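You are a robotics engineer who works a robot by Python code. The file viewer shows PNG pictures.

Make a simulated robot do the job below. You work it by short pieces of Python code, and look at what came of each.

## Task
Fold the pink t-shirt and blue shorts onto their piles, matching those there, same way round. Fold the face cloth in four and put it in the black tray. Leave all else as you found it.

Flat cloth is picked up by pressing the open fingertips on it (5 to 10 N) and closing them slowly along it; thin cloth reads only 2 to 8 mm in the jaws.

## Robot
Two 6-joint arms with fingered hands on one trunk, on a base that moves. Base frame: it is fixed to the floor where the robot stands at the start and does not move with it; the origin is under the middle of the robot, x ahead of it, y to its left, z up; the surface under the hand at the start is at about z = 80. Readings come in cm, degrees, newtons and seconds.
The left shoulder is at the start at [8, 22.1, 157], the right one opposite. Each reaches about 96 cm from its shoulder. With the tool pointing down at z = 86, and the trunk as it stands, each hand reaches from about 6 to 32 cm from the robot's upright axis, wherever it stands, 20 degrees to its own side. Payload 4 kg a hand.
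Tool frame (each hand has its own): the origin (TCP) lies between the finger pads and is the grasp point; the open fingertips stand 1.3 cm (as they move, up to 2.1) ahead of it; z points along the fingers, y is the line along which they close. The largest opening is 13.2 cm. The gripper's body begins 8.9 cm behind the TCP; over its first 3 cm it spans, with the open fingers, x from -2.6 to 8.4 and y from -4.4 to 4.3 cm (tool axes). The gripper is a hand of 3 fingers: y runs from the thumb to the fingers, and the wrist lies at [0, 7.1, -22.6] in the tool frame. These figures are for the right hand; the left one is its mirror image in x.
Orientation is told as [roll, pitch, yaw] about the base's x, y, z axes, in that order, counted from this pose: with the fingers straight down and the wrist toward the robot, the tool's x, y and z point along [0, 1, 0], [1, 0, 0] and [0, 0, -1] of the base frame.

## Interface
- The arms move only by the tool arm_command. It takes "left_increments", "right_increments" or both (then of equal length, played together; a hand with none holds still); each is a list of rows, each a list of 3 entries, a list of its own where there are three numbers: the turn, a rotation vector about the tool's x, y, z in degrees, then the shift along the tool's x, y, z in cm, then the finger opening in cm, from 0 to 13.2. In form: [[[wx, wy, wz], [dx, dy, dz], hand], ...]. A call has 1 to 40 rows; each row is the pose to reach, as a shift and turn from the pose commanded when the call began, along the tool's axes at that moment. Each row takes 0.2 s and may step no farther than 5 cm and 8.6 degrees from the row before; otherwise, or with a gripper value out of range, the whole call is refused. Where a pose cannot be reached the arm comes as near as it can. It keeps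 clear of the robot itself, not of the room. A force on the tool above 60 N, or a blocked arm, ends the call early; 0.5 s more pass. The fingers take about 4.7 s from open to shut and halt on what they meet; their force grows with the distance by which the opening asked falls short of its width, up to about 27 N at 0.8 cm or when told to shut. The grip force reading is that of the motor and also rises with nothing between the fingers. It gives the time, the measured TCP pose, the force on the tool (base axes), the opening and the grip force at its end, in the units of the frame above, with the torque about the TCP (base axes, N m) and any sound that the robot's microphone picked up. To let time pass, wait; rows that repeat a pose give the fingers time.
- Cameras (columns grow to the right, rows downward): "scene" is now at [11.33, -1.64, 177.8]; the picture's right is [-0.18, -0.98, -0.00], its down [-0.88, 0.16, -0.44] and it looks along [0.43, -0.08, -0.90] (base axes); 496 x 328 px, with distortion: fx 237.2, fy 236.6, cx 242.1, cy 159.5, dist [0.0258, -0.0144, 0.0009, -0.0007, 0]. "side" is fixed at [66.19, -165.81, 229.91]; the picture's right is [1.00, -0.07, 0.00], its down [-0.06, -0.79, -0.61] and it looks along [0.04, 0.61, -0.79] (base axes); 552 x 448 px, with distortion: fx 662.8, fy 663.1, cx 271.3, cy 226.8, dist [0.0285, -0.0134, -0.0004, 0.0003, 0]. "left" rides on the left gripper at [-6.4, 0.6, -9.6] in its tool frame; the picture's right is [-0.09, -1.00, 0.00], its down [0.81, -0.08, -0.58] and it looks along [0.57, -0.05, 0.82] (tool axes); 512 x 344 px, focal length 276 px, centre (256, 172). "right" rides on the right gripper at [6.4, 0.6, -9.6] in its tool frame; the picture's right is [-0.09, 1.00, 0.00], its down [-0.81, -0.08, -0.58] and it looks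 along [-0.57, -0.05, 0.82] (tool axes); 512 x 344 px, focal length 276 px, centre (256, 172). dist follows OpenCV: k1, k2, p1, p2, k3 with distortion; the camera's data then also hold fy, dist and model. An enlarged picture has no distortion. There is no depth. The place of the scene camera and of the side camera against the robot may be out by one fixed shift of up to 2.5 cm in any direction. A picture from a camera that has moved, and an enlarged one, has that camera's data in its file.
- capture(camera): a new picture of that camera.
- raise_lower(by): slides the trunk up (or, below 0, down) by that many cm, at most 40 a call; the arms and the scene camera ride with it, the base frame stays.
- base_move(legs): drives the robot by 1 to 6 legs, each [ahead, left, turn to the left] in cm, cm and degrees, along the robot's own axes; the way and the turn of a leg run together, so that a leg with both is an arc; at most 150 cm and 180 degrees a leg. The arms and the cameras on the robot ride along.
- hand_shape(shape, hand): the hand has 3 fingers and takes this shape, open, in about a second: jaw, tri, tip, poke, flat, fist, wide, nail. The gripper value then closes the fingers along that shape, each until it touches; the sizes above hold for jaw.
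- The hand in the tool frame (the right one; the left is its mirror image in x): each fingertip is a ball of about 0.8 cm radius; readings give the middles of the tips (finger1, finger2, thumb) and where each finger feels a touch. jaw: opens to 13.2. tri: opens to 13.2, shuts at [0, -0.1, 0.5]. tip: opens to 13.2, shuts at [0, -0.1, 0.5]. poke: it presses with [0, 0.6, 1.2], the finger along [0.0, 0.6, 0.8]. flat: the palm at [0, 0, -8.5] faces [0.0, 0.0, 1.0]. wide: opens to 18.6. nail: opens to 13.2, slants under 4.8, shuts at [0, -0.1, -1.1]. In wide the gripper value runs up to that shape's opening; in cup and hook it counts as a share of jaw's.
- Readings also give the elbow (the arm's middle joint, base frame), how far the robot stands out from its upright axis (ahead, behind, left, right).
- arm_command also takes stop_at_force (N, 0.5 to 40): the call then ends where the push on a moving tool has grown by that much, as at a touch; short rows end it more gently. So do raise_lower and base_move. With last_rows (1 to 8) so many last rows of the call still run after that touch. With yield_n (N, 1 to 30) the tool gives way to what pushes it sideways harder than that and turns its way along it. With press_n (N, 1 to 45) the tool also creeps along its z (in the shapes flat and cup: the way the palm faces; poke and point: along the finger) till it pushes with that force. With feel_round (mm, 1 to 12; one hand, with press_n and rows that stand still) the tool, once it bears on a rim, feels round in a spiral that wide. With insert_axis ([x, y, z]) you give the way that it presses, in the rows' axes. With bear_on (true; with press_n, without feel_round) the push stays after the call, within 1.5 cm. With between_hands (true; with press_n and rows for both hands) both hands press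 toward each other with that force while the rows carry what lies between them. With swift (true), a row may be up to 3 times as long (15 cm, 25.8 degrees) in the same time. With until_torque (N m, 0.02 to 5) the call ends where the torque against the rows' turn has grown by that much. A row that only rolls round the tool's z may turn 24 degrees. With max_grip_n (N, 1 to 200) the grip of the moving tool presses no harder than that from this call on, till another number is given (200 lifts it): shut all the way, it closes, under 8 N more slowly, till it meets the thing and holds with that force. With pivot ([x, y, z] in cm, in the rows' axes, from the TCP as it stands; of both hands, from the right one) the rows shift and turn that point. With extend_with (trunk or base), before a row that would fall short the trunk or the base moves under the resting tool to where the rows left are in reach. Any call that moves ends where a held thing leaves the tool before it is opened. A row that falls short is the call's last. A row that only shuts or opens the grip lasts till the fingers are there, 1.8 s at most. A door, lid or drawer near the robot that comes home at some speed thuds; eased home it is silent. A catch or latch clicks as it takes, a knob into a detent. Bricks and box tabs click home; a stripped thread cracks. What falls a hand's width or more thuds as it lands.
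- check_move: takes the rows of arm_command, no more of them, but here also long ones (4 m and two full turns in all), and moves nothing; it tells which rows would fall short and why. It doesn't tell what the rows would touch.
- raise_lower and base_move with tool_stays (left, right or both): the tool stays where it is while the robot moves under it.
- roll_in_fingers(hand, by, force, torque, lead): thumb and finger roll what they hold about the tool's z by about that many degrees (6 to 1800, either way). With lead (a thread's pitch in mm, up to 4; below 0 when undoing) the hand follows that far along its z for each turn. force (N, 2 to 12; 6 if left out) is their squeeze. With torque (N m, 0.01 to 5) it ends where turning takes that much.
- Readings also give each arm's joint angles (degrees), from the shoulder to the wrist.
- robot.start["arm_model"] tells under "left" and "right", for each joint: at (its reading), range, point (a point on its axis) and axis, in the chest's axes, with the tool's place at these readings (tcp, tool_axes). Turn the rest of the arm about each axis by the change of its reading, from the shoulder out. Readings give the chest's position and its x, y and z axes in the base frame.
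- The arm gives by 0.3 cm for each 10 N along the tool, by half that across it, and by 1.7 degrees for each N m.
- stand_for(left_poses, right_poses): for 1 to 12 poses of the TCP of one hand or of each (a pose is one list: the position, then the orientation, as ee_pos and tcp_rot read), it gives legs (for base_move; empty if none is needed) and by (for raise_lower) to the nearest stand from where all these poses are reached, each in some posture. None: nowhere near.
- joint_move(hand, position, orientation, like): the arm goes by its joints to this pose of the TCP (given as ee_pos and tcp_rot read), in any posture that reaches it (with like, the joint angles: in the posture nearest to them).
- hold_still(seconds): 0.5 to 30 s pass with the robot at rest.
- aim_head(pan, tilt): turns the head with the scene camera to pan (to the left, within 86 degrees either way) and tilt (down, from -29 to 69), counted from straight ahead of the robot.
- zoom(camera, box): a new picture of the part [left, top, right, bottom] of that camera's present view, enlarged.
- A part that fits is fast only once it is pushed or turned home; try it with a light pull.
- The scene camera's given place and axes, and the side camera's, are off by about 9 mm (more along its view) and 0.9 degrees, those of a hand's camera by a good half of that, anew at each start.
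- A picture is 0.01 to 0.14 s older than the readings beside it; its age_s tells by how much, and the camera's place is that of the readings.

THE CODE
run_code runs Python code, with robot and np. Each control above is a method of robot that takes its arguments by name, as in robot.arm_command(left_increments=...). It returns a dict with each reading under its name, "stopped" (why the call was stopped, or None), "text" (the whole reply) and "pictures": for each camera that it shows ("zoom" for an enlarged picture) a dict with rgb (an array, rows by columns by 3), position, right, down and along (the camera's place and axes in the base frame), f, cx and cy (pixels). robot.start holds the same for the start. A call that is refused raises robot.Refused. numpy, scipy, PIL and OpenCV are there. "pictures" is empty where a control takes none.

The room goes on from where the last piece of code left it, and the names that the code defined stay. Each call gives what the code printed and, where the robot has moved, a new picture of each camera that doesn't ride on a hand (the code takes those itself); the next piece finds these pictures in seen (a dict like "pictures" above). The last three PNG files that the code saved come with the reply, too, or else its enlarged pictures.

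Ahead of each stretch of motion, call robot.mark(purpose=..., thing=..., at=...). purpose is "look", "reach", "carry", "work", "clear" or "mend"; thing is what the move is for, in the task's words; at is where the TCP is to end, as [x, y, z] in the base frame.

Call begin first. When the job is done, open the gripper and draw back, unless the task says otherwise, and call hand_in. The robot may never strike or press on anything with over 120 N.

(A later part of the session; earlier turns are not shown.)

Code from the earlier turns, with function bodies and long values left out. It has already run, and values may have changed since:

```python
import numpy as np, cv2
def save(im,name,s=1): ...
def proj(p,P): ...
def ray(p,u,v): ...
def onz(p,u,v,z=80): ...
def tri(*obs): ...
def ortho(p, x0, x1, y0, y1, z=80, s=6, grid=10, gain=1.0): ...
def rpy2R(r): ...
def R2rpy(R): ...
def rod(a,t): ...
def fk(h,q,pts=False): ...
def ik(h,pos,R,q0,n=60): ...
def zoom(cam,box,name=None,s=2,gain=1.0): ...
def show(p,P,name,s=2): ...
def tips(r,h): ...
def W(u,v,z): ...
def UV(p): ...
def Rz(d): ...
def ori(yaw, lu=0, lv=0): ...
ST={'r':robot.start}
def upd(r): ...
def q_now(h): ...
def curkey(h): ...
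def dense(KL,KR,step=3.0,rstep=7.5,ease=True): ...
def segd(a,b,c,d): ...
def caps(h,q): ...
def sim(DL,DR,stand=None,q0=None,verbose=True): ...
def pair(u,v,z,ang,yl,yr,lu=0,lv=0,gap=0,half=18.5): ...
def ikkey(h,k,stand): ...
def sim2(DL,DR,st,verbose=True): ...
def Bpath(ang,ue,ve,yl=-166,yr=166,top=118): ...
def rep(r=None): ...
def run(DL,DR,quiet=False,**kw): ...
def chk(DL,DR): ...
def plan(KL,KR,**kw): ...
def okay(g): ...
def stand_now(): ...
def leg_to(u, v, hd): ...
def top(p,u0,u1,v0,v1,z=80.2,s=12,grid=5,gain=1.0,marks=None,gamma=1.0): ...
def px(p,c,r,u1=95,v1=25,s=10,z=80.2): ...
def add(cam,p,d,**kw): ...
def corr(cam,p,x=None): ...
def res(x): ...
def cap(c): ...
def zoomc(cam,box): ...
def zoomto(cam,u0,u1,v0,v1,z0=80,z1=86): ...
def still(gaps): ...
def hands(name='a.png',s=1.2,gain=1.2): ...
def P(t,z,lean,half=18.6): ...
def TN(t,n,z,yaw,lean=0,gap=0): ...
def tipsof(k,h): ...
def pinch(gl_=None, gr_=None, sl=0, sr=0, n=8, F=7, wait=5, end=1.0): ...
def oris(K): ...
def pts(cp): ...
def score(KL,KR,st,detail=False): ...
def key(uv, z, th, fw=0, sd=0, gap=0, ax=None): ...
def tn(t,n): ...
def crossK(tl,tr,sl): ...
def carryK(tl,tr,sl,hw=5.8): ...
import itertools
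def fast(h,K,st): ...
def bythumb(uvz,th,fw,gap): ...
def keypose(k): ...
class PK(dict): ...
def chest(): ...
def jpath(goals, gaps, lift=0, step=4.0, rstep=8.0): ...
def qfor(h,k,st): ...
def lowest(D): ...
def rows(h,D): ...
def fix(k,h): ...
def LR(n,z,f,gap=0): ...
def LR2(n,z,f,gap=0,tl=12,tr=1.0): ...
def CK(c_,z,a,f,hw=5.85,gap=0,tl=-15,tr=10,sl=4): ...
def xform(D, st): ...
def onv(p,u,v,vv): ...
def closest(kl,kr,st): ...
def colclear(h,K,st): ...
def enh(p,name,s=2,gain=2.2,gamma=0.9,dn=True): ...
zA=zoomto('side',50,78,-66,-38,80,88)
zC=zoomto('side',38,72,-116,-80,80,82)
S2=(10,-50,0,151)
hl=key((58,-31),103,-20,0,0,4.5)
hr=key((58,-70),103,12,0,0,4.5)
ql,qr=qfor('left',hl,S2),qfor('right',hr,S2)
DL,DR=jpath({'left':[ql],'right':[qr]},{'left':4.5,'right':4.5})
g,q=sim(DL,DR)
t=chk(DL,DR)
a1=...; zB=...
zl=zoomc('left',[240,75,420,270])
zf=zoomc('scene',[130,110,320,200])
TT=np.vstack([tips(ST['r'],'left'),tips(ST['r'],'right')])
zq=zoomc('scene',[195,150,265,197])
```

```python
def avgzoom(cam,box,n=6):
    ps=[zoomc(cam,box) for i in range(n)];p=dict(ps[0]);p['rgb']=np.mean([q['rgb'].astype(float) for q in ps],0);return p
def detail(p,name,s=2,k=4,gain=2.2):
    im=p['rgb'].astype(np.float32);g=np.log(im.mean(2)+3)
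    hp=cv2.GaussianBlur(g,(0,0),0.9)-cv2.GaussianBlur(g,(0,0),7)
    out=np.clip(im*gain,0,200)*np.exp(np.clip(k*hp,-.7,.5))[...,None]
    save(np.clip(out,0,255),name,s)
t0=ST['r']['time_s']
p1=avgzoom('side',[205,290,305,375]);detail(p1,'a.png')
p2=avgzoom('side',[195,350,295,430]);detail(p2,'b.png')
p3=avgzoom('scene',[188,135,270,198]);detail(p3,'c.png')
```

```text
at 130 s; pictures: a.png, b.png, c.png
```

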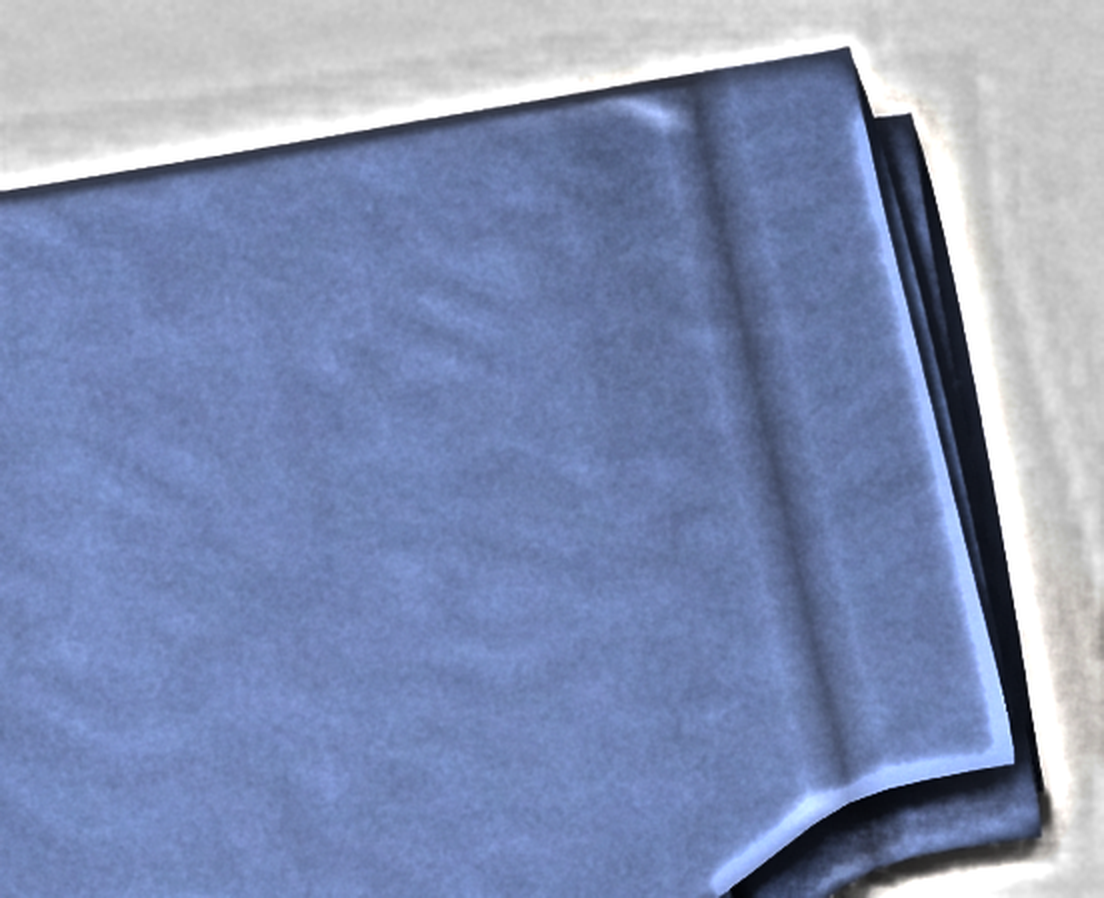

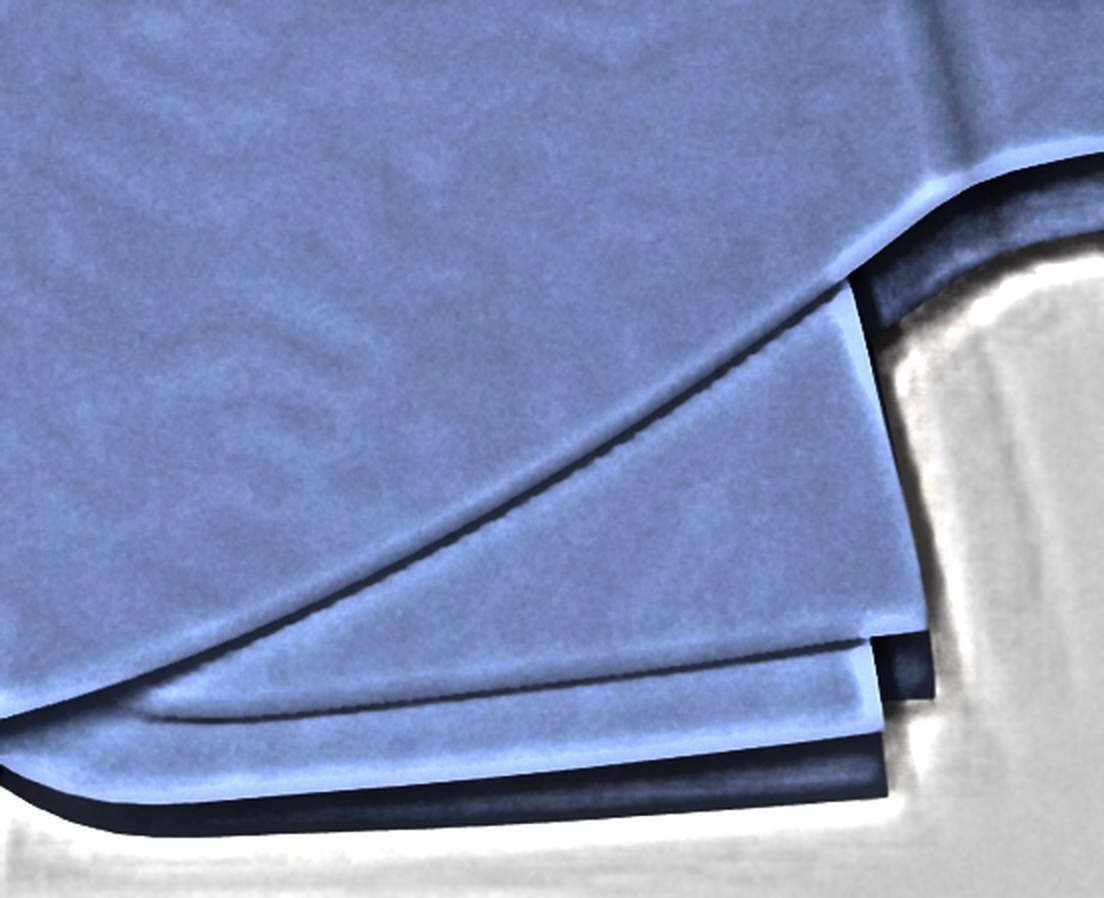

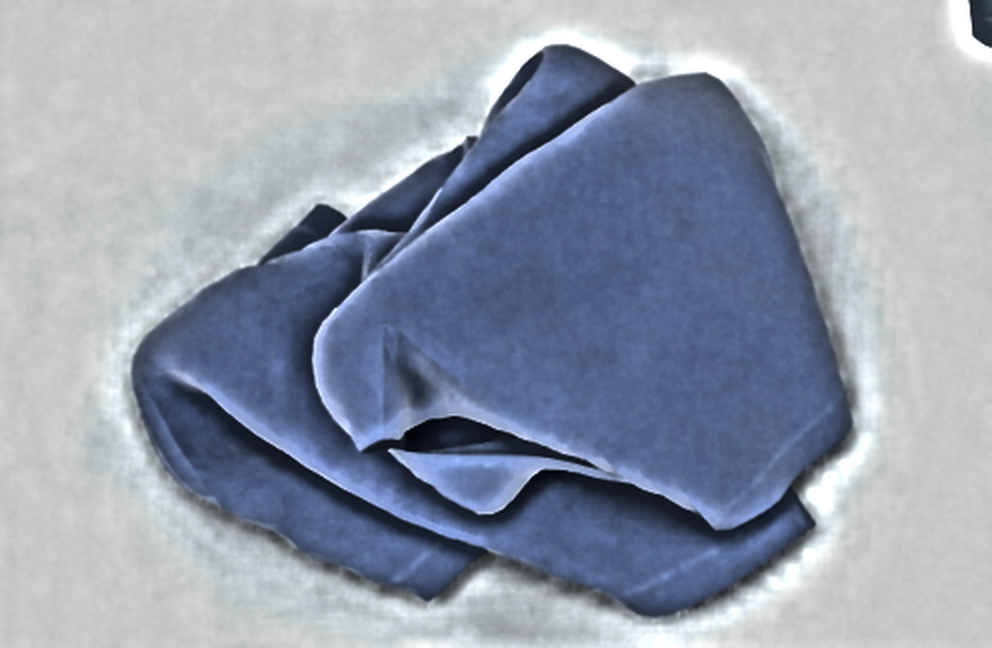

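```python
def T2(pa,ua,pb,ub,sa_=2,sb_=2):
    X,e_=tri((pa,ua[0]/sa_-.25,ua[1]/sa_-.25),(pb,ub[0]/sb_-.25,ub[1]/sb_-.25));return UV(X),e_[0]
for n,(ua,ub) in dict(tipA=((360,448),(280,250)),B=((720,528),(260,697)),B2=((850,425),(410,838)),far=((705,72),(885,690)),low1=((815,522),(272,792)),low2=((655,612),(175,660)),low3=((428,600),(210,450)),back=((322,205),(698,322)),peak=((322,335),(400,188)),lip=((490,512),(270,440))).items(): print(n,T2(p3,ua,zA,ub))
sd=cap('side');zC2=zoomto('side',38,72,-116,-80,80,82)
save(top(zC,36,76,-120,-76,z=82.5,s=18,gain=2),'a.png')
zC3=zoomto('scene',38,72,-116,-80,80,82);save(top(zC3,36,76,-120,-76,z=82.5,s=18,gain=2),'b.png')
save(top(a1,36,76,-120,-76,z=82.5,s=18,gain=2),'c.png')
```

```text
tipA (array([ 56.3, -46. ,  88.6]), np.float64(0.14))
B (array([ 53.4, -59.1,  81.4]), np.float64(0.09))
B2 (array([ 57.3, -65.1,  80.5]), np.float64(0.15))
far (array([ 73.7, -62.6,  81.4]), np.float64(0.05))
low1 (array([ 53.2, -62.8,  81. ]), np.float64(0.02))
low2 (array([ 50.9, -56.1,  80.1]), np.float64(0.13))
low3 (array([ 53.1, -47.4,  80.2]), np.float64(0.01))
back (array([ 70.5, -45.6,  81.3]), np.float64(0.0))
peak (array([ 60.5, -45.3,  90. ]), np.float64(0.07))
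lip (array([ 55. , -50.3,  83.8]), np.float64(0.04))
at 130 s; pictures: a.png, b.png, c.png
```

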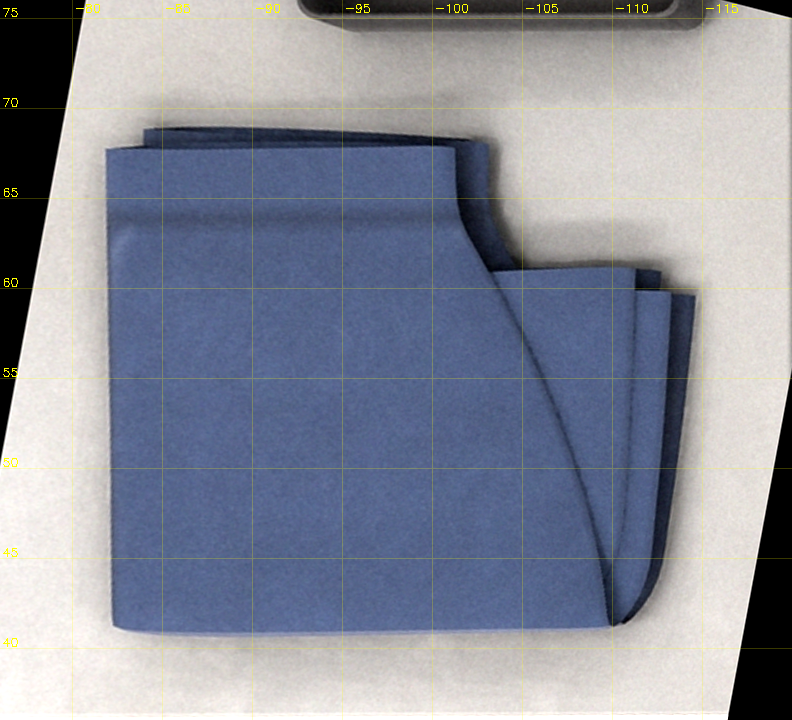

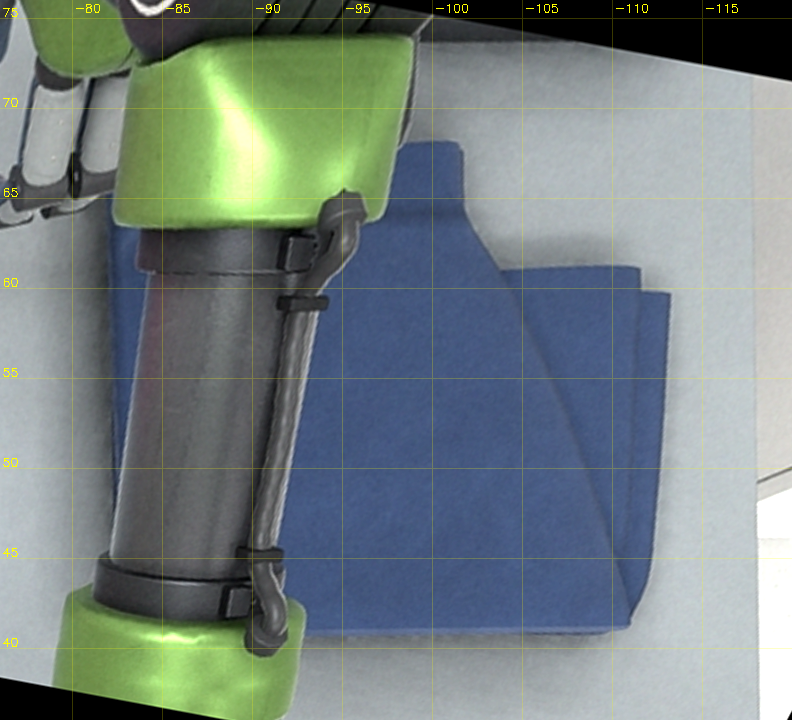

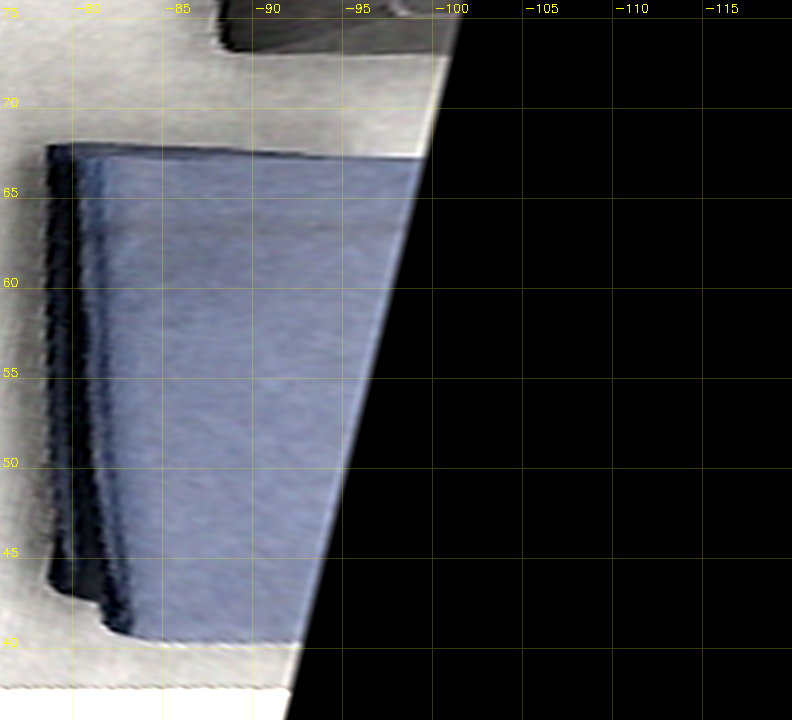

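```python
def FL(k): return fix(k,'left')
def FR(k): return fix(k,'right')
KL=[FL(key((58.3,-43,),96,-70,0,0,5.5)),FL(key((58.3,-46),91.5,-85,0,0,5.5)),FL(key((58.3,-46),87.6,-85,0,0,5.5))]
DL,DR=plan(KL,None,step=2.5);g,q=sim(DL,DR);t=chk(DL,DR);print(t[:80])
if okay(g) and 'short' not in t:
    robot.mark(purpose='reach',thing='blue shorts',at=W(58.3,-46,87.6).tolist())
    run(DL,None);a1=cap('left');enh(a1,'a.png',gain=2)
    k=list(KL[-1]);r=upd(robot.arm_command(left_increments=still(list(np.linspace(5,0,9))+[0,0])));ST['left_gap']=0;rep()
    a1=cap('left');enh(a1,'b.png',gain=2)
    z=zoomto('side',50,78,-66,-38,80,92);enh(z,'c.png',gain=2.2)
```

```text
n 13 L err 0.0@12 mg 11 jump 7 | R err 0.0@0 mg 99 jump 0 | clear 17.0@9 [-16.   5.  85.  38. -77. 106.] [ -1.  -4. 122.   7. -78. 170.]
every row is in reach
left fingertips at the last pose, as now bent (base frame)
t 133.2 stopped: None
  left [ 58.3 -46.1  87.6  94.9   0.1   0. ] gap 5.44 grip 0.1 F [-0.5, 0.4, 1.4] q [-15.   4.  86.  38. -77. 106.]
  right [  58.3  -70.2  103.  -167.8   -0.4   -0.1] gap 4.35 grip 0.0 F [0.1, 0.1, 0.9] q [ -1.  -4. 122.   7. -78. 170.]
t 136.8 stopped: None
  left [ 58.3 -46.1  87.6  95.    0.1   0. ] gap 1.18 grip 27.5 F [-0.3, 0.1, 1.4] q [-15.   4.  86.  38. -77. 106.]
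  right [  58.3  -70.2  103.  -167.8   -0.4   -0.1] gap 4.35 grip 0.1 F [0.0, 0.3, 0.8] q [ -1.  -4. 122.   7. -78. 170.]
at 137 s; pictures: scene, side, a.png, b.png, c.png
```

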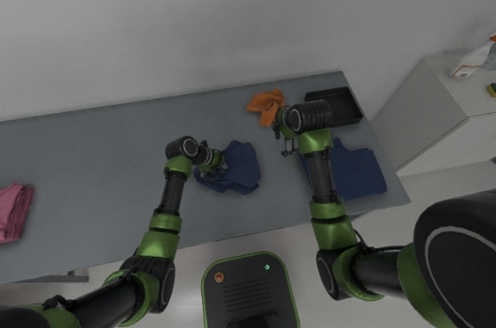

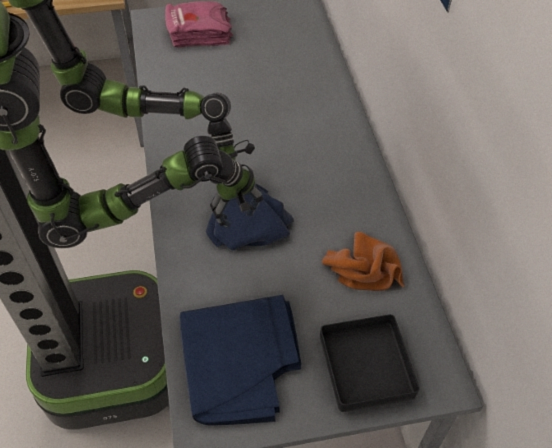

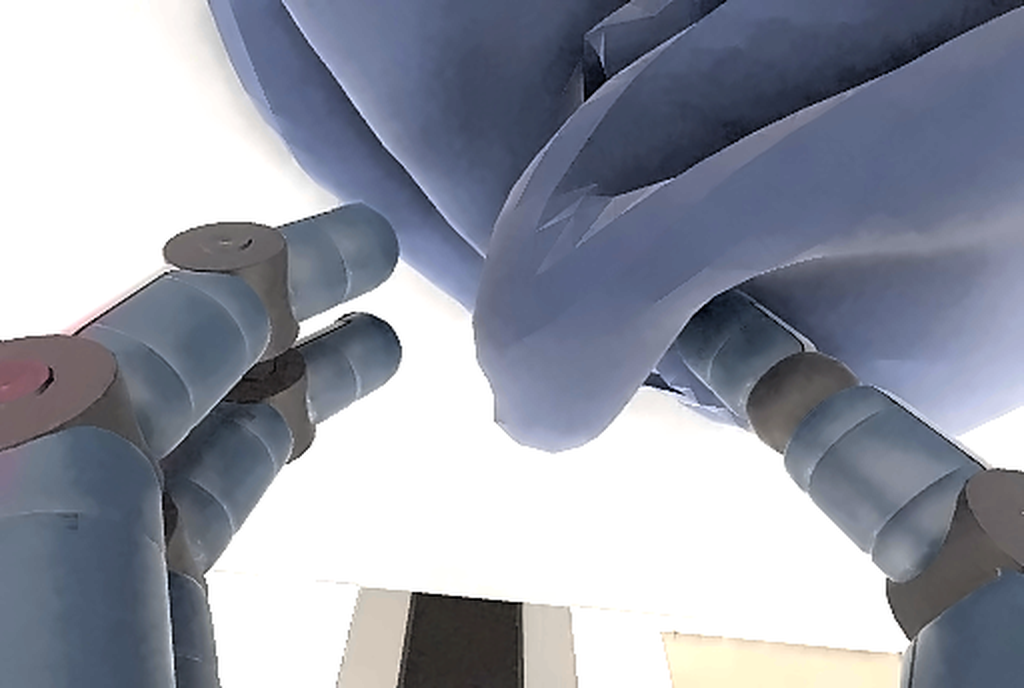

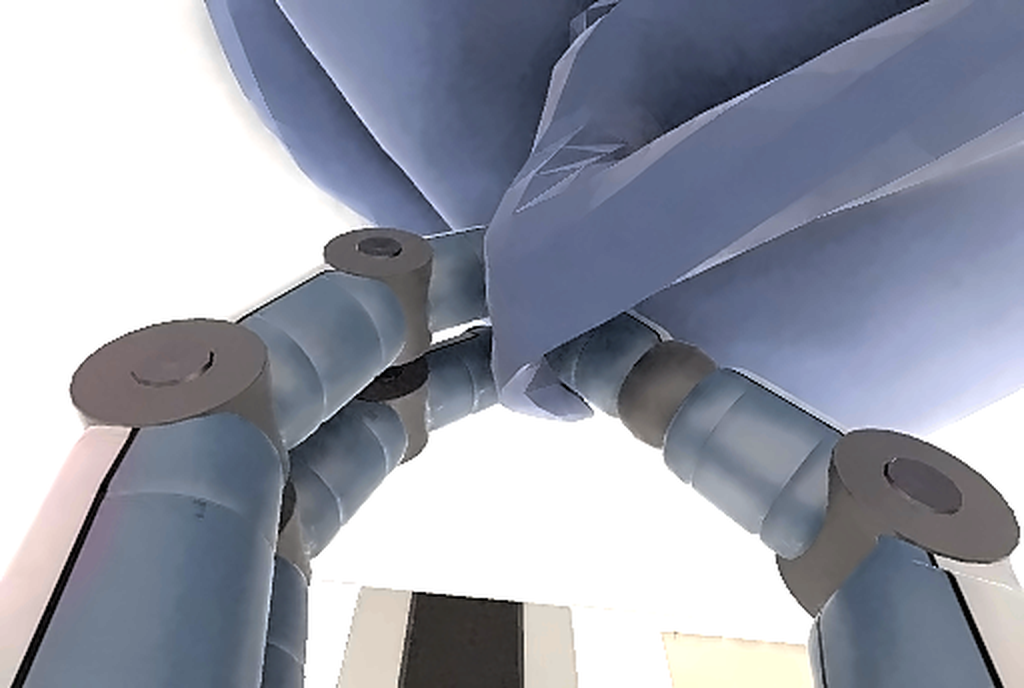

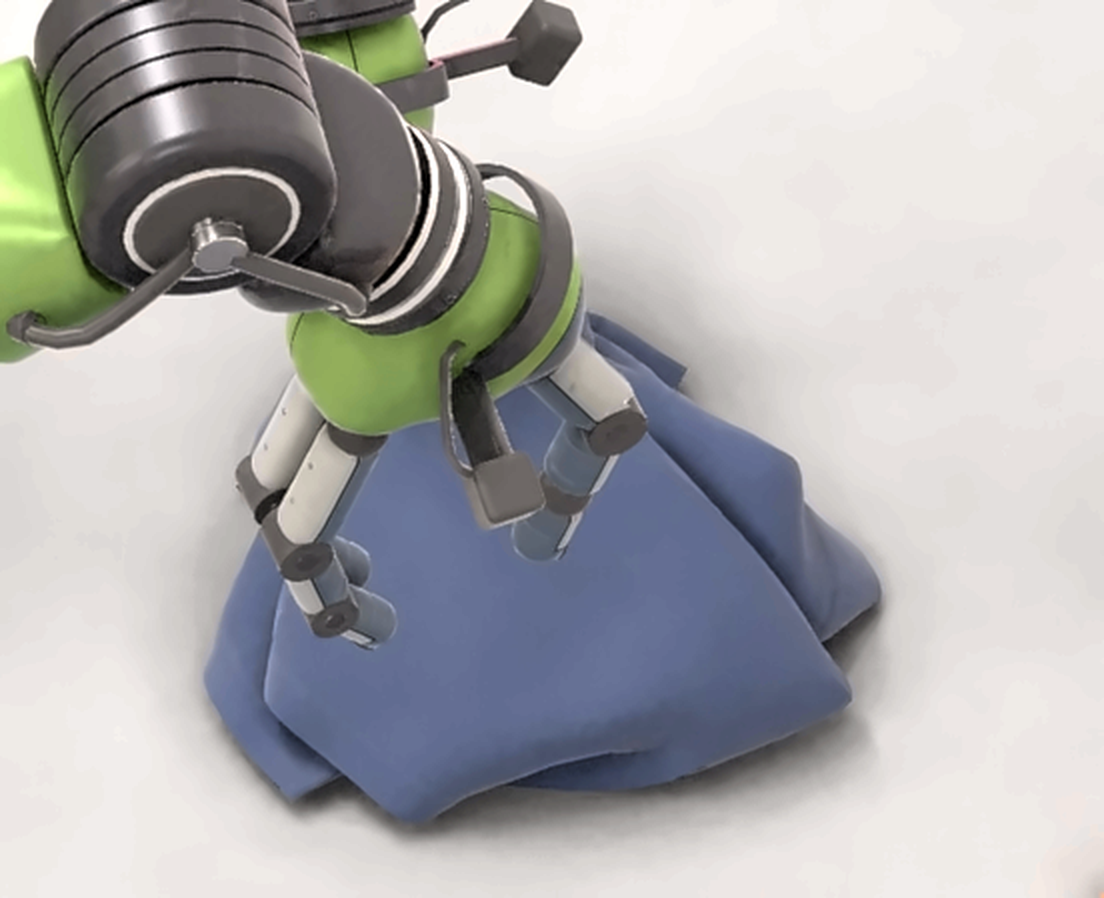

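```python
KL=[FL(key((61,-46),100,-75,5,0,0,0)),FL(key((67,-45),120,-55,15,0,0,0)),FL(key((72,-44),136,-45,25,0,0,0))]
DL,DR=plan(KL,None,step=3);g,q=sim(DL,DR);t=chk(DL,DR);print(t[:80])
if okay(g) and 'short' not in t:
    robot.mark(purpose='work',thing='blue shorts',at=W(72,-44,136).tolist())
    run(DL,None)
    zs_=zoomto('scene',55,85,-62,-26,80,138);enh(zs_,'a.png',gain=2.2)
    zd_=zoomto('side',55,85,-62,-26,80,130);enh(zd_,'c.png',gain=2.2)
    b1=cap('right');enh(b1,'b.png',gain=2)
```

```text
n 19 L err 0.0@0 mg 15 jump 5 | R err 0.0@0 mg 99 jump 0 | clear 14.8@5 [ -15.   38.  122.   14. -100.  154.] [ -1.  -4. 122.   7. -78. 170.]
every row is in reach
left fingertips at the last pose, as now bent (base frame)
t 141.1 stopped: None
  left [ 72.  -44.1 136.  134.9  24.8   0.3] gap 1.06 grip 27.1 F [-0.9, -1.4, -2.2] q [ -16.   38.  123.   14. -101.  154.]
  right [  58.3  -70.2  103.  -167.8   -0.4   -0.1] gap 4.35 grip 0.2 F [-0.1, 0.3, 0.7] q [ -1.  -4. 122.   7. -78. 170.]
at 144 s; pictures: scene, side, a.png, c.png, b.png
```

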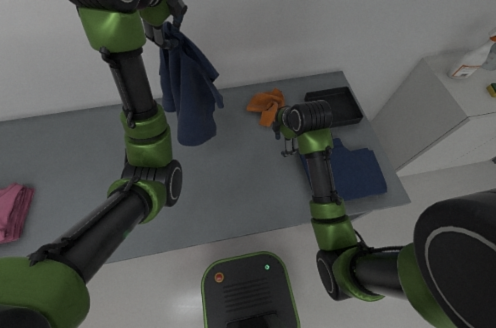

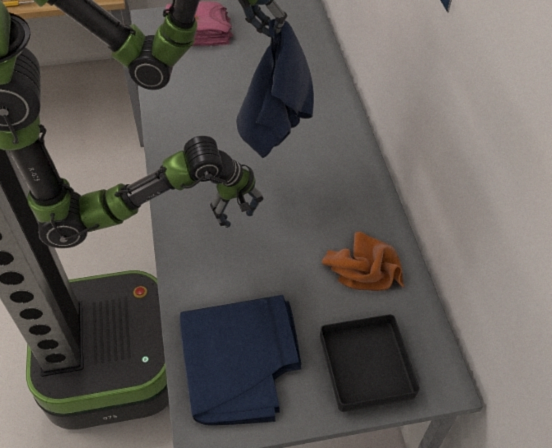

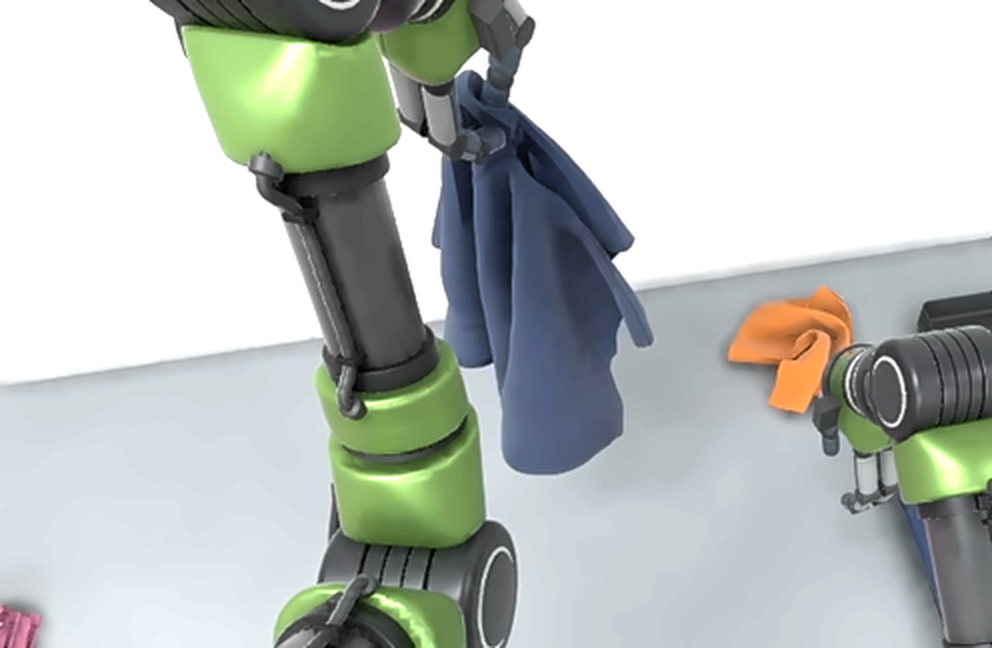

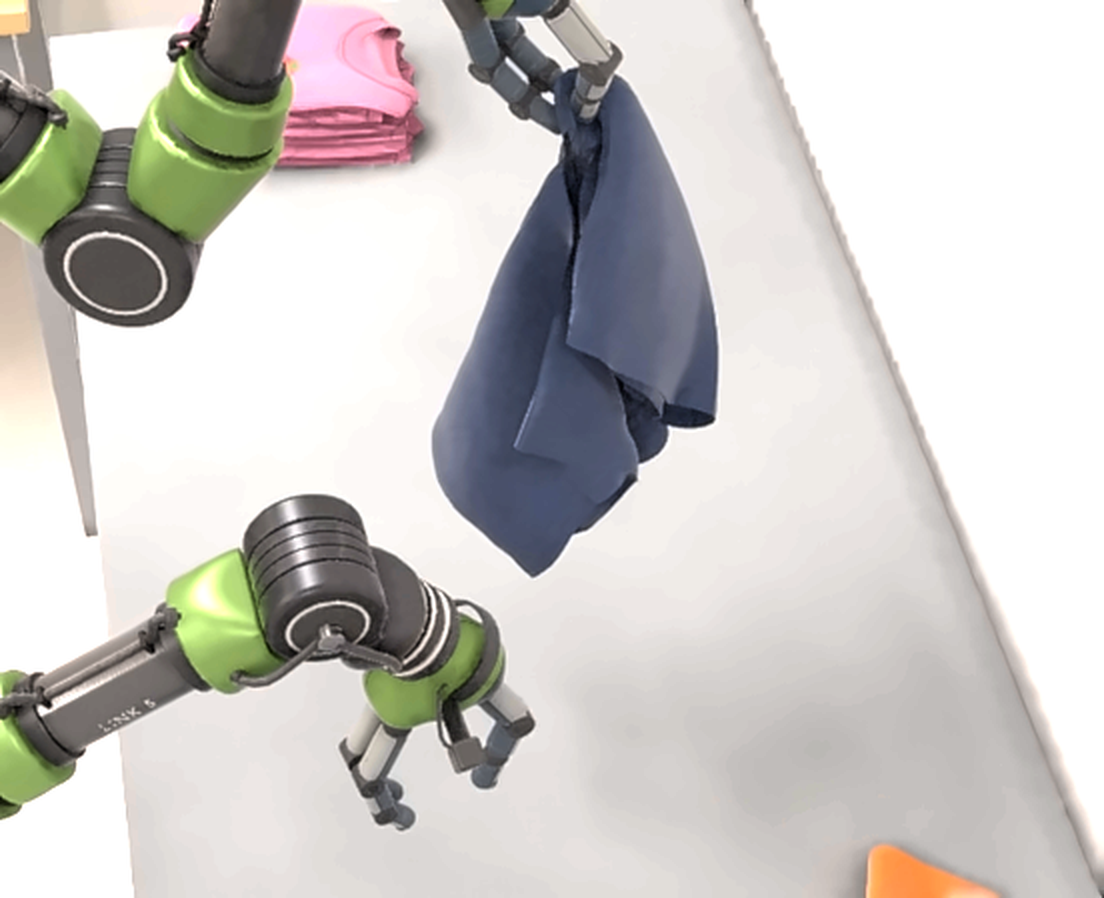

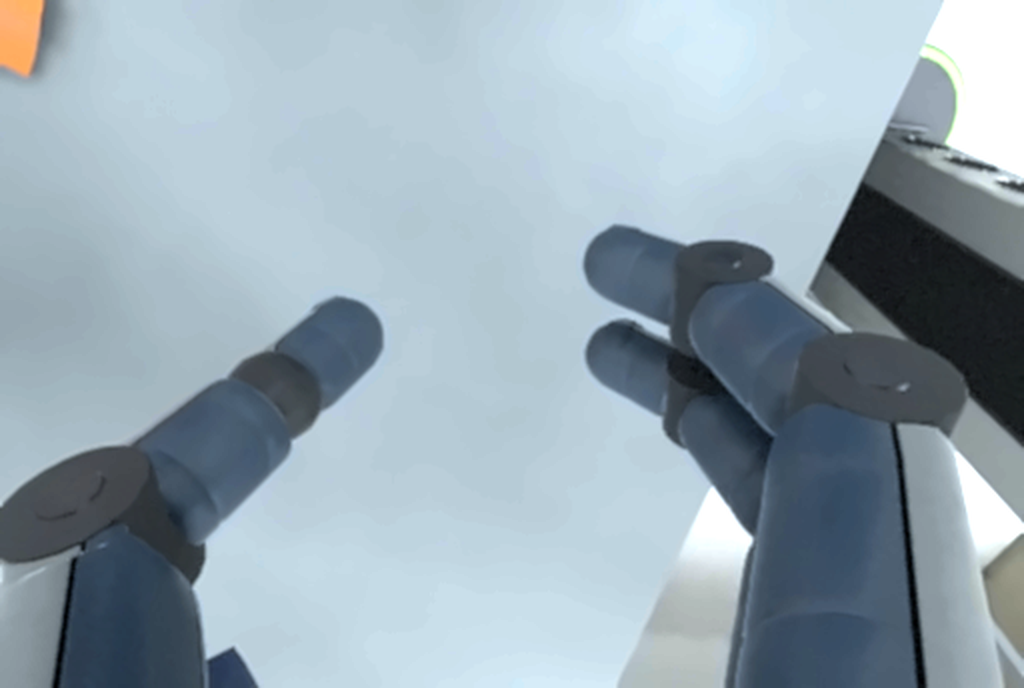

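```python
q1=avgzoom('scene',[140,40,250,152],4);detail(q1,'a.png',k=2.5,gain=2.8)
q2=avgzoom('side',[222,60,335,162],4);detail(q2,'b.png',k=2.5,gain=3)
a1=cap('left');enh(a1,'c.png',gain=2.2)
```

```text
at 147 s; pictures: a.png, b.png, c.png
```

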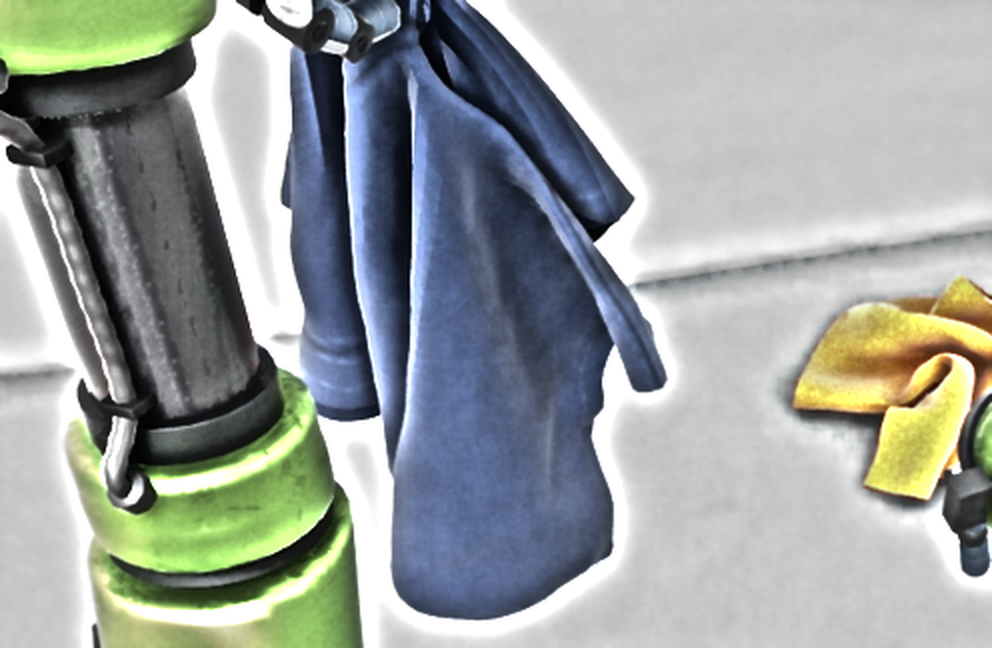

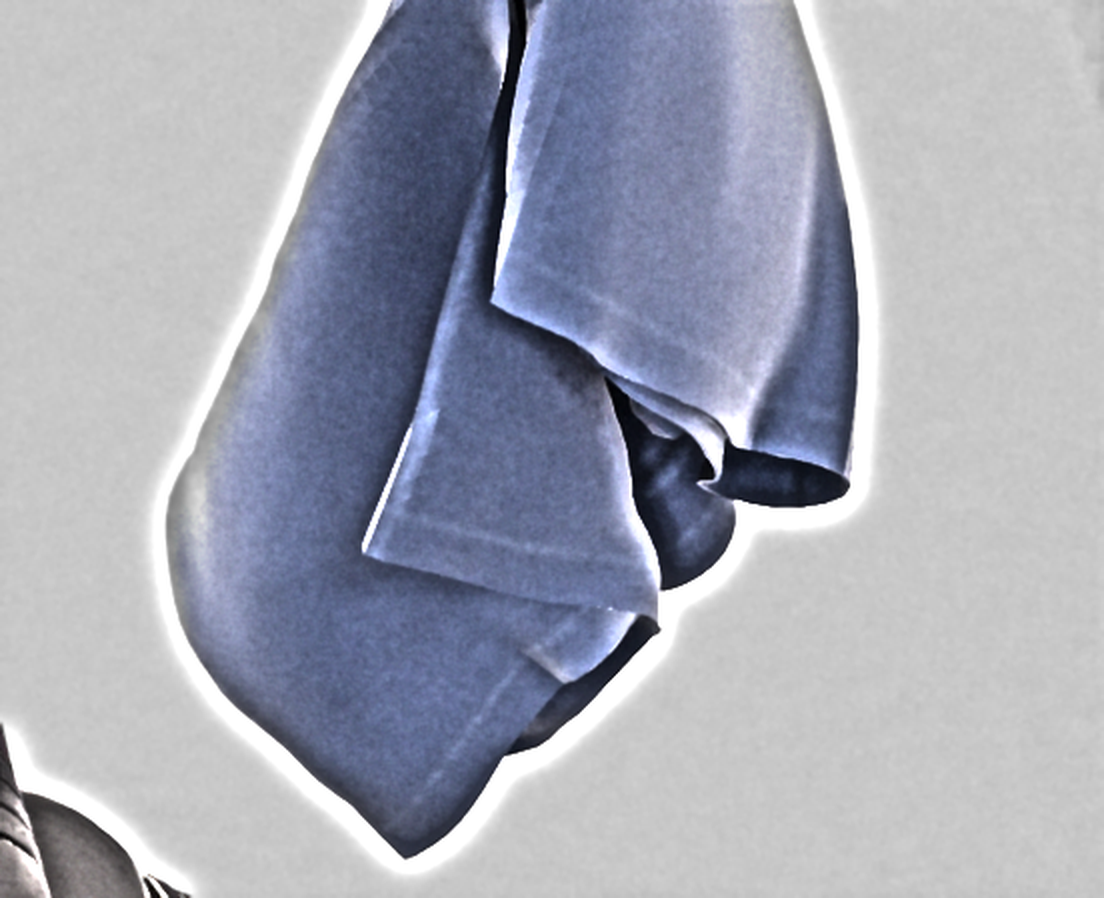

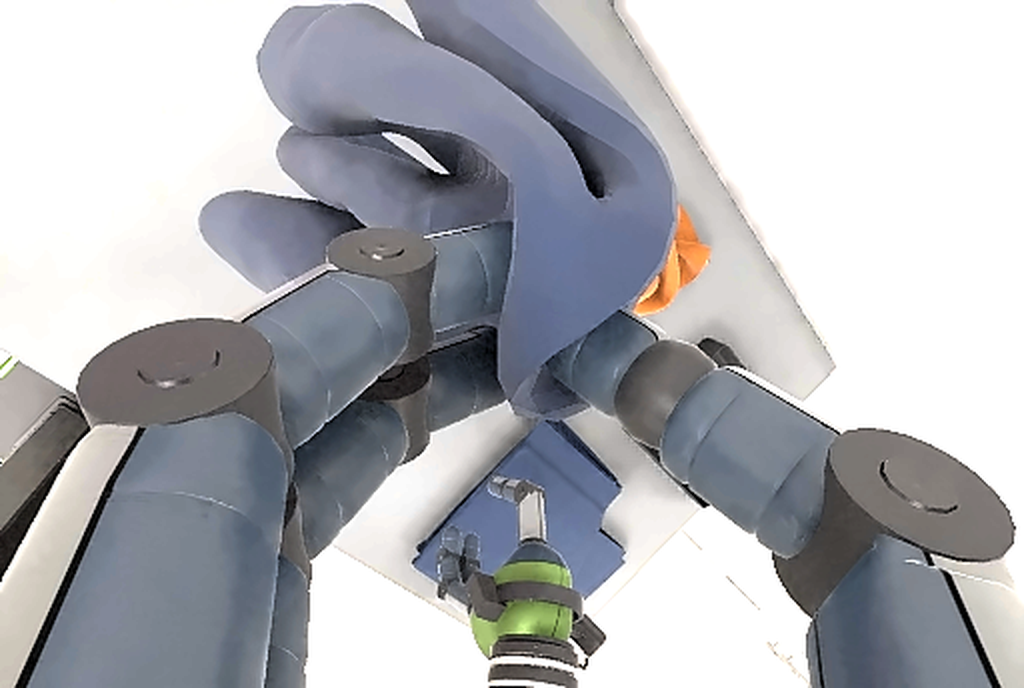

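```python
for n,(ua,ub) in dict(I1=((655,388),(365,550)),I2=((632,203),(492,302)),H1=((612,550),(405,857)),wb=((345,415),(690,580))).items(): print(n,T2(q1,ua,q2,ub))
st=stand_now()
for lean,az in ((40,0),(55,0),(70,0),(55,-30),(70,-30)):
    K=[curkey('left')]+[key((72,-42),136,th,25+(lean-25)*min(1,(-45-th)/100),0,0,az*(-45-th)/135) for th in (-75,-105,-135,-165,-180)]
    m,cp,q=fast('left',K,st);print(lean,az,m.min(1).round(),q[-1].round())
```

```text
I1 (array([ 66.9, -52.5, 116. ]), np.float64(0.33))
I2 (array([ 70.5, -52.6, 124.7]), np.float64(0.45))
H1 (array([ 68.4, -48.8,  99.5]), np.float64(0.23))
wb (array([ 81.4, -33.9,  97.1]), np.float64(2.21))
40 0 [ 15.   6.  -7. -22. -37. -41.] [-17.  47. 109.  -0. 156. -17.]
55 0 [ 15.   9.  -2. -14. -26. -29.] [-19.  39. 120.   8. 144. -12.]
70 0 [ 15.  13.   5.  -2. -11. -14.] [-21.  29. 129.  14. 129. -10.]
55 -30 [ 15.  11.   3.  -7. -19. -25.] [ -5.  38. 119. -41. 140. -31.]
70 -30 [ 15.  15.  11.   5.  -5. -10.] [ -2.  29. 126. -41. 125. -23.]
at 147 s; pictures: none, as the robot has not moved
```

```python
k0=curkey('left');out=[]
for th,lean,az,u,v,z in itertools.product((-150,-165),(45,60,75,85),(30,0,-30,-60,-90),(66,72,78),(-42,-34),(128,136)):
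    k1=np.array(FL(key((u,v),z,th,lean,0,0,az)));K=k0+(k1-k0)*np.linspace(0,1,10)[:,None];K[:,4:6]=k0[4:6]+(k1-k0)[4:6]*np.linspace(0,1,10)[:,None]**.7
    m,cp,q=fast('left',K,st);out.append((round(m.min(),1),th,lean,az,u,v,z,q[-1].round()))
for th in (-150,-165):
    for ln in (45,60,75,85): print(max([o for o in out if o[1]==th and o[2]==ln],key=lambda o:o[0]))
```

```text
(np.float64(-8.8), -150, 45, -30, 78, -42, 128, array([ -2.,  38., 100., -50., 124., -53.]))
(np.float64(3.2), -150, 60, -30, 78, -42, 128, array([  0.,  29., 107., -52., 112., -43.]))
(np.float64(14.9), -150, 75, 0, 78, -42, 128, array([-15.,  19., 119.,  -9.,  96., -36.]))
(np.float64(14.9), -150, 85, 0, 72, -42, 128, array([-18.,   6., 130.,  -5.,  85., -35.]))
(np.float64(-15.3), -165, 45, -30, 78, -42, 128, array([ -4.,  39.,  99., -42., 130., -38.]))
(np.float64(-2.8), -165, 60, -30, 78, -42, 128, array([ -1.,  30., 108., -43., 118., -30.]))
(np.float64(11.5), -165, 75, -30, 78, -42, 128, array([  1.,  22., 112., -47., 103., -19.]))
(np.float64(14.9), -165, 85, 0, 72, -42, 128, array([-21.,   7., 130.,   5.,  90., -26.]))
at 147 s; pictures: none, as the robot has not moved
```

```python
k1=np.array(FL(key((76,-42),129,-158,78,0,0,-10)));K=k0+(k1-k0)*np.linspace(0,1,6)[:,None];K[:,4:6]=k0[4:6]+(k1-k0)[4:6]*np.linspace(0,1,6)[:,None]**.7
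DL,DR=plan(K[1:],None,step=3,rstep=6);g,q=sim(DL,DR);t=chk(DL,DR);print(t[:80])
if okay(g) and 'short' not in t:
    robot.mark(purpose='work',thing='blue shorts',at=W(76,-22,136.5).tolist())
    run(DL,None,quiet=True)
    upd(robot.raise_lower(by=7.5));r=upd(robot.base_move(legs=[leg_to(10,-30,0)]));rep();print(stand_now())
    zs_=zoomto('scene',62,92,-42,-6,95,135);detail(zs_,'a.png',k=2,gain=2.6)
    zd_=zoomto('side',62,92,-36,-10,95,125);detail(zd_,'c.png',k=2,gain=2.8)
```

```text
n 23 L err 0.0@22 mg 15 jump 6 | R err 0.0@0 mg 99 jump 0 | clear 21.8@22 [-10.  16. 124.  20. -97.  28.] [ -1.  -4. 122.   7. -78. 170.]
every row is in reach
left fingertips at the last pose, as now bent (base frame)
t 156.8 stopped: None
  left [ 75.7 -22.2 136.6  22.2  76.9 -13.4] gap 1.02 grip 26.7 F [-2.6, -0.1, -3.0] q [-10.  15. 125.  20. -97.  28.]
  right [  58.1  -50.4  110.4 -167.7   -0.4    0. ] gap 4.35 grip 0.2 F [-0.5, 0.7, 1.0] q [ -1.  -4. 122.   7. -78. 170.]
[  9.87 -30.36   0.1  158.43]
at 159 s; pictures: scene, side, a.png, c.png
```

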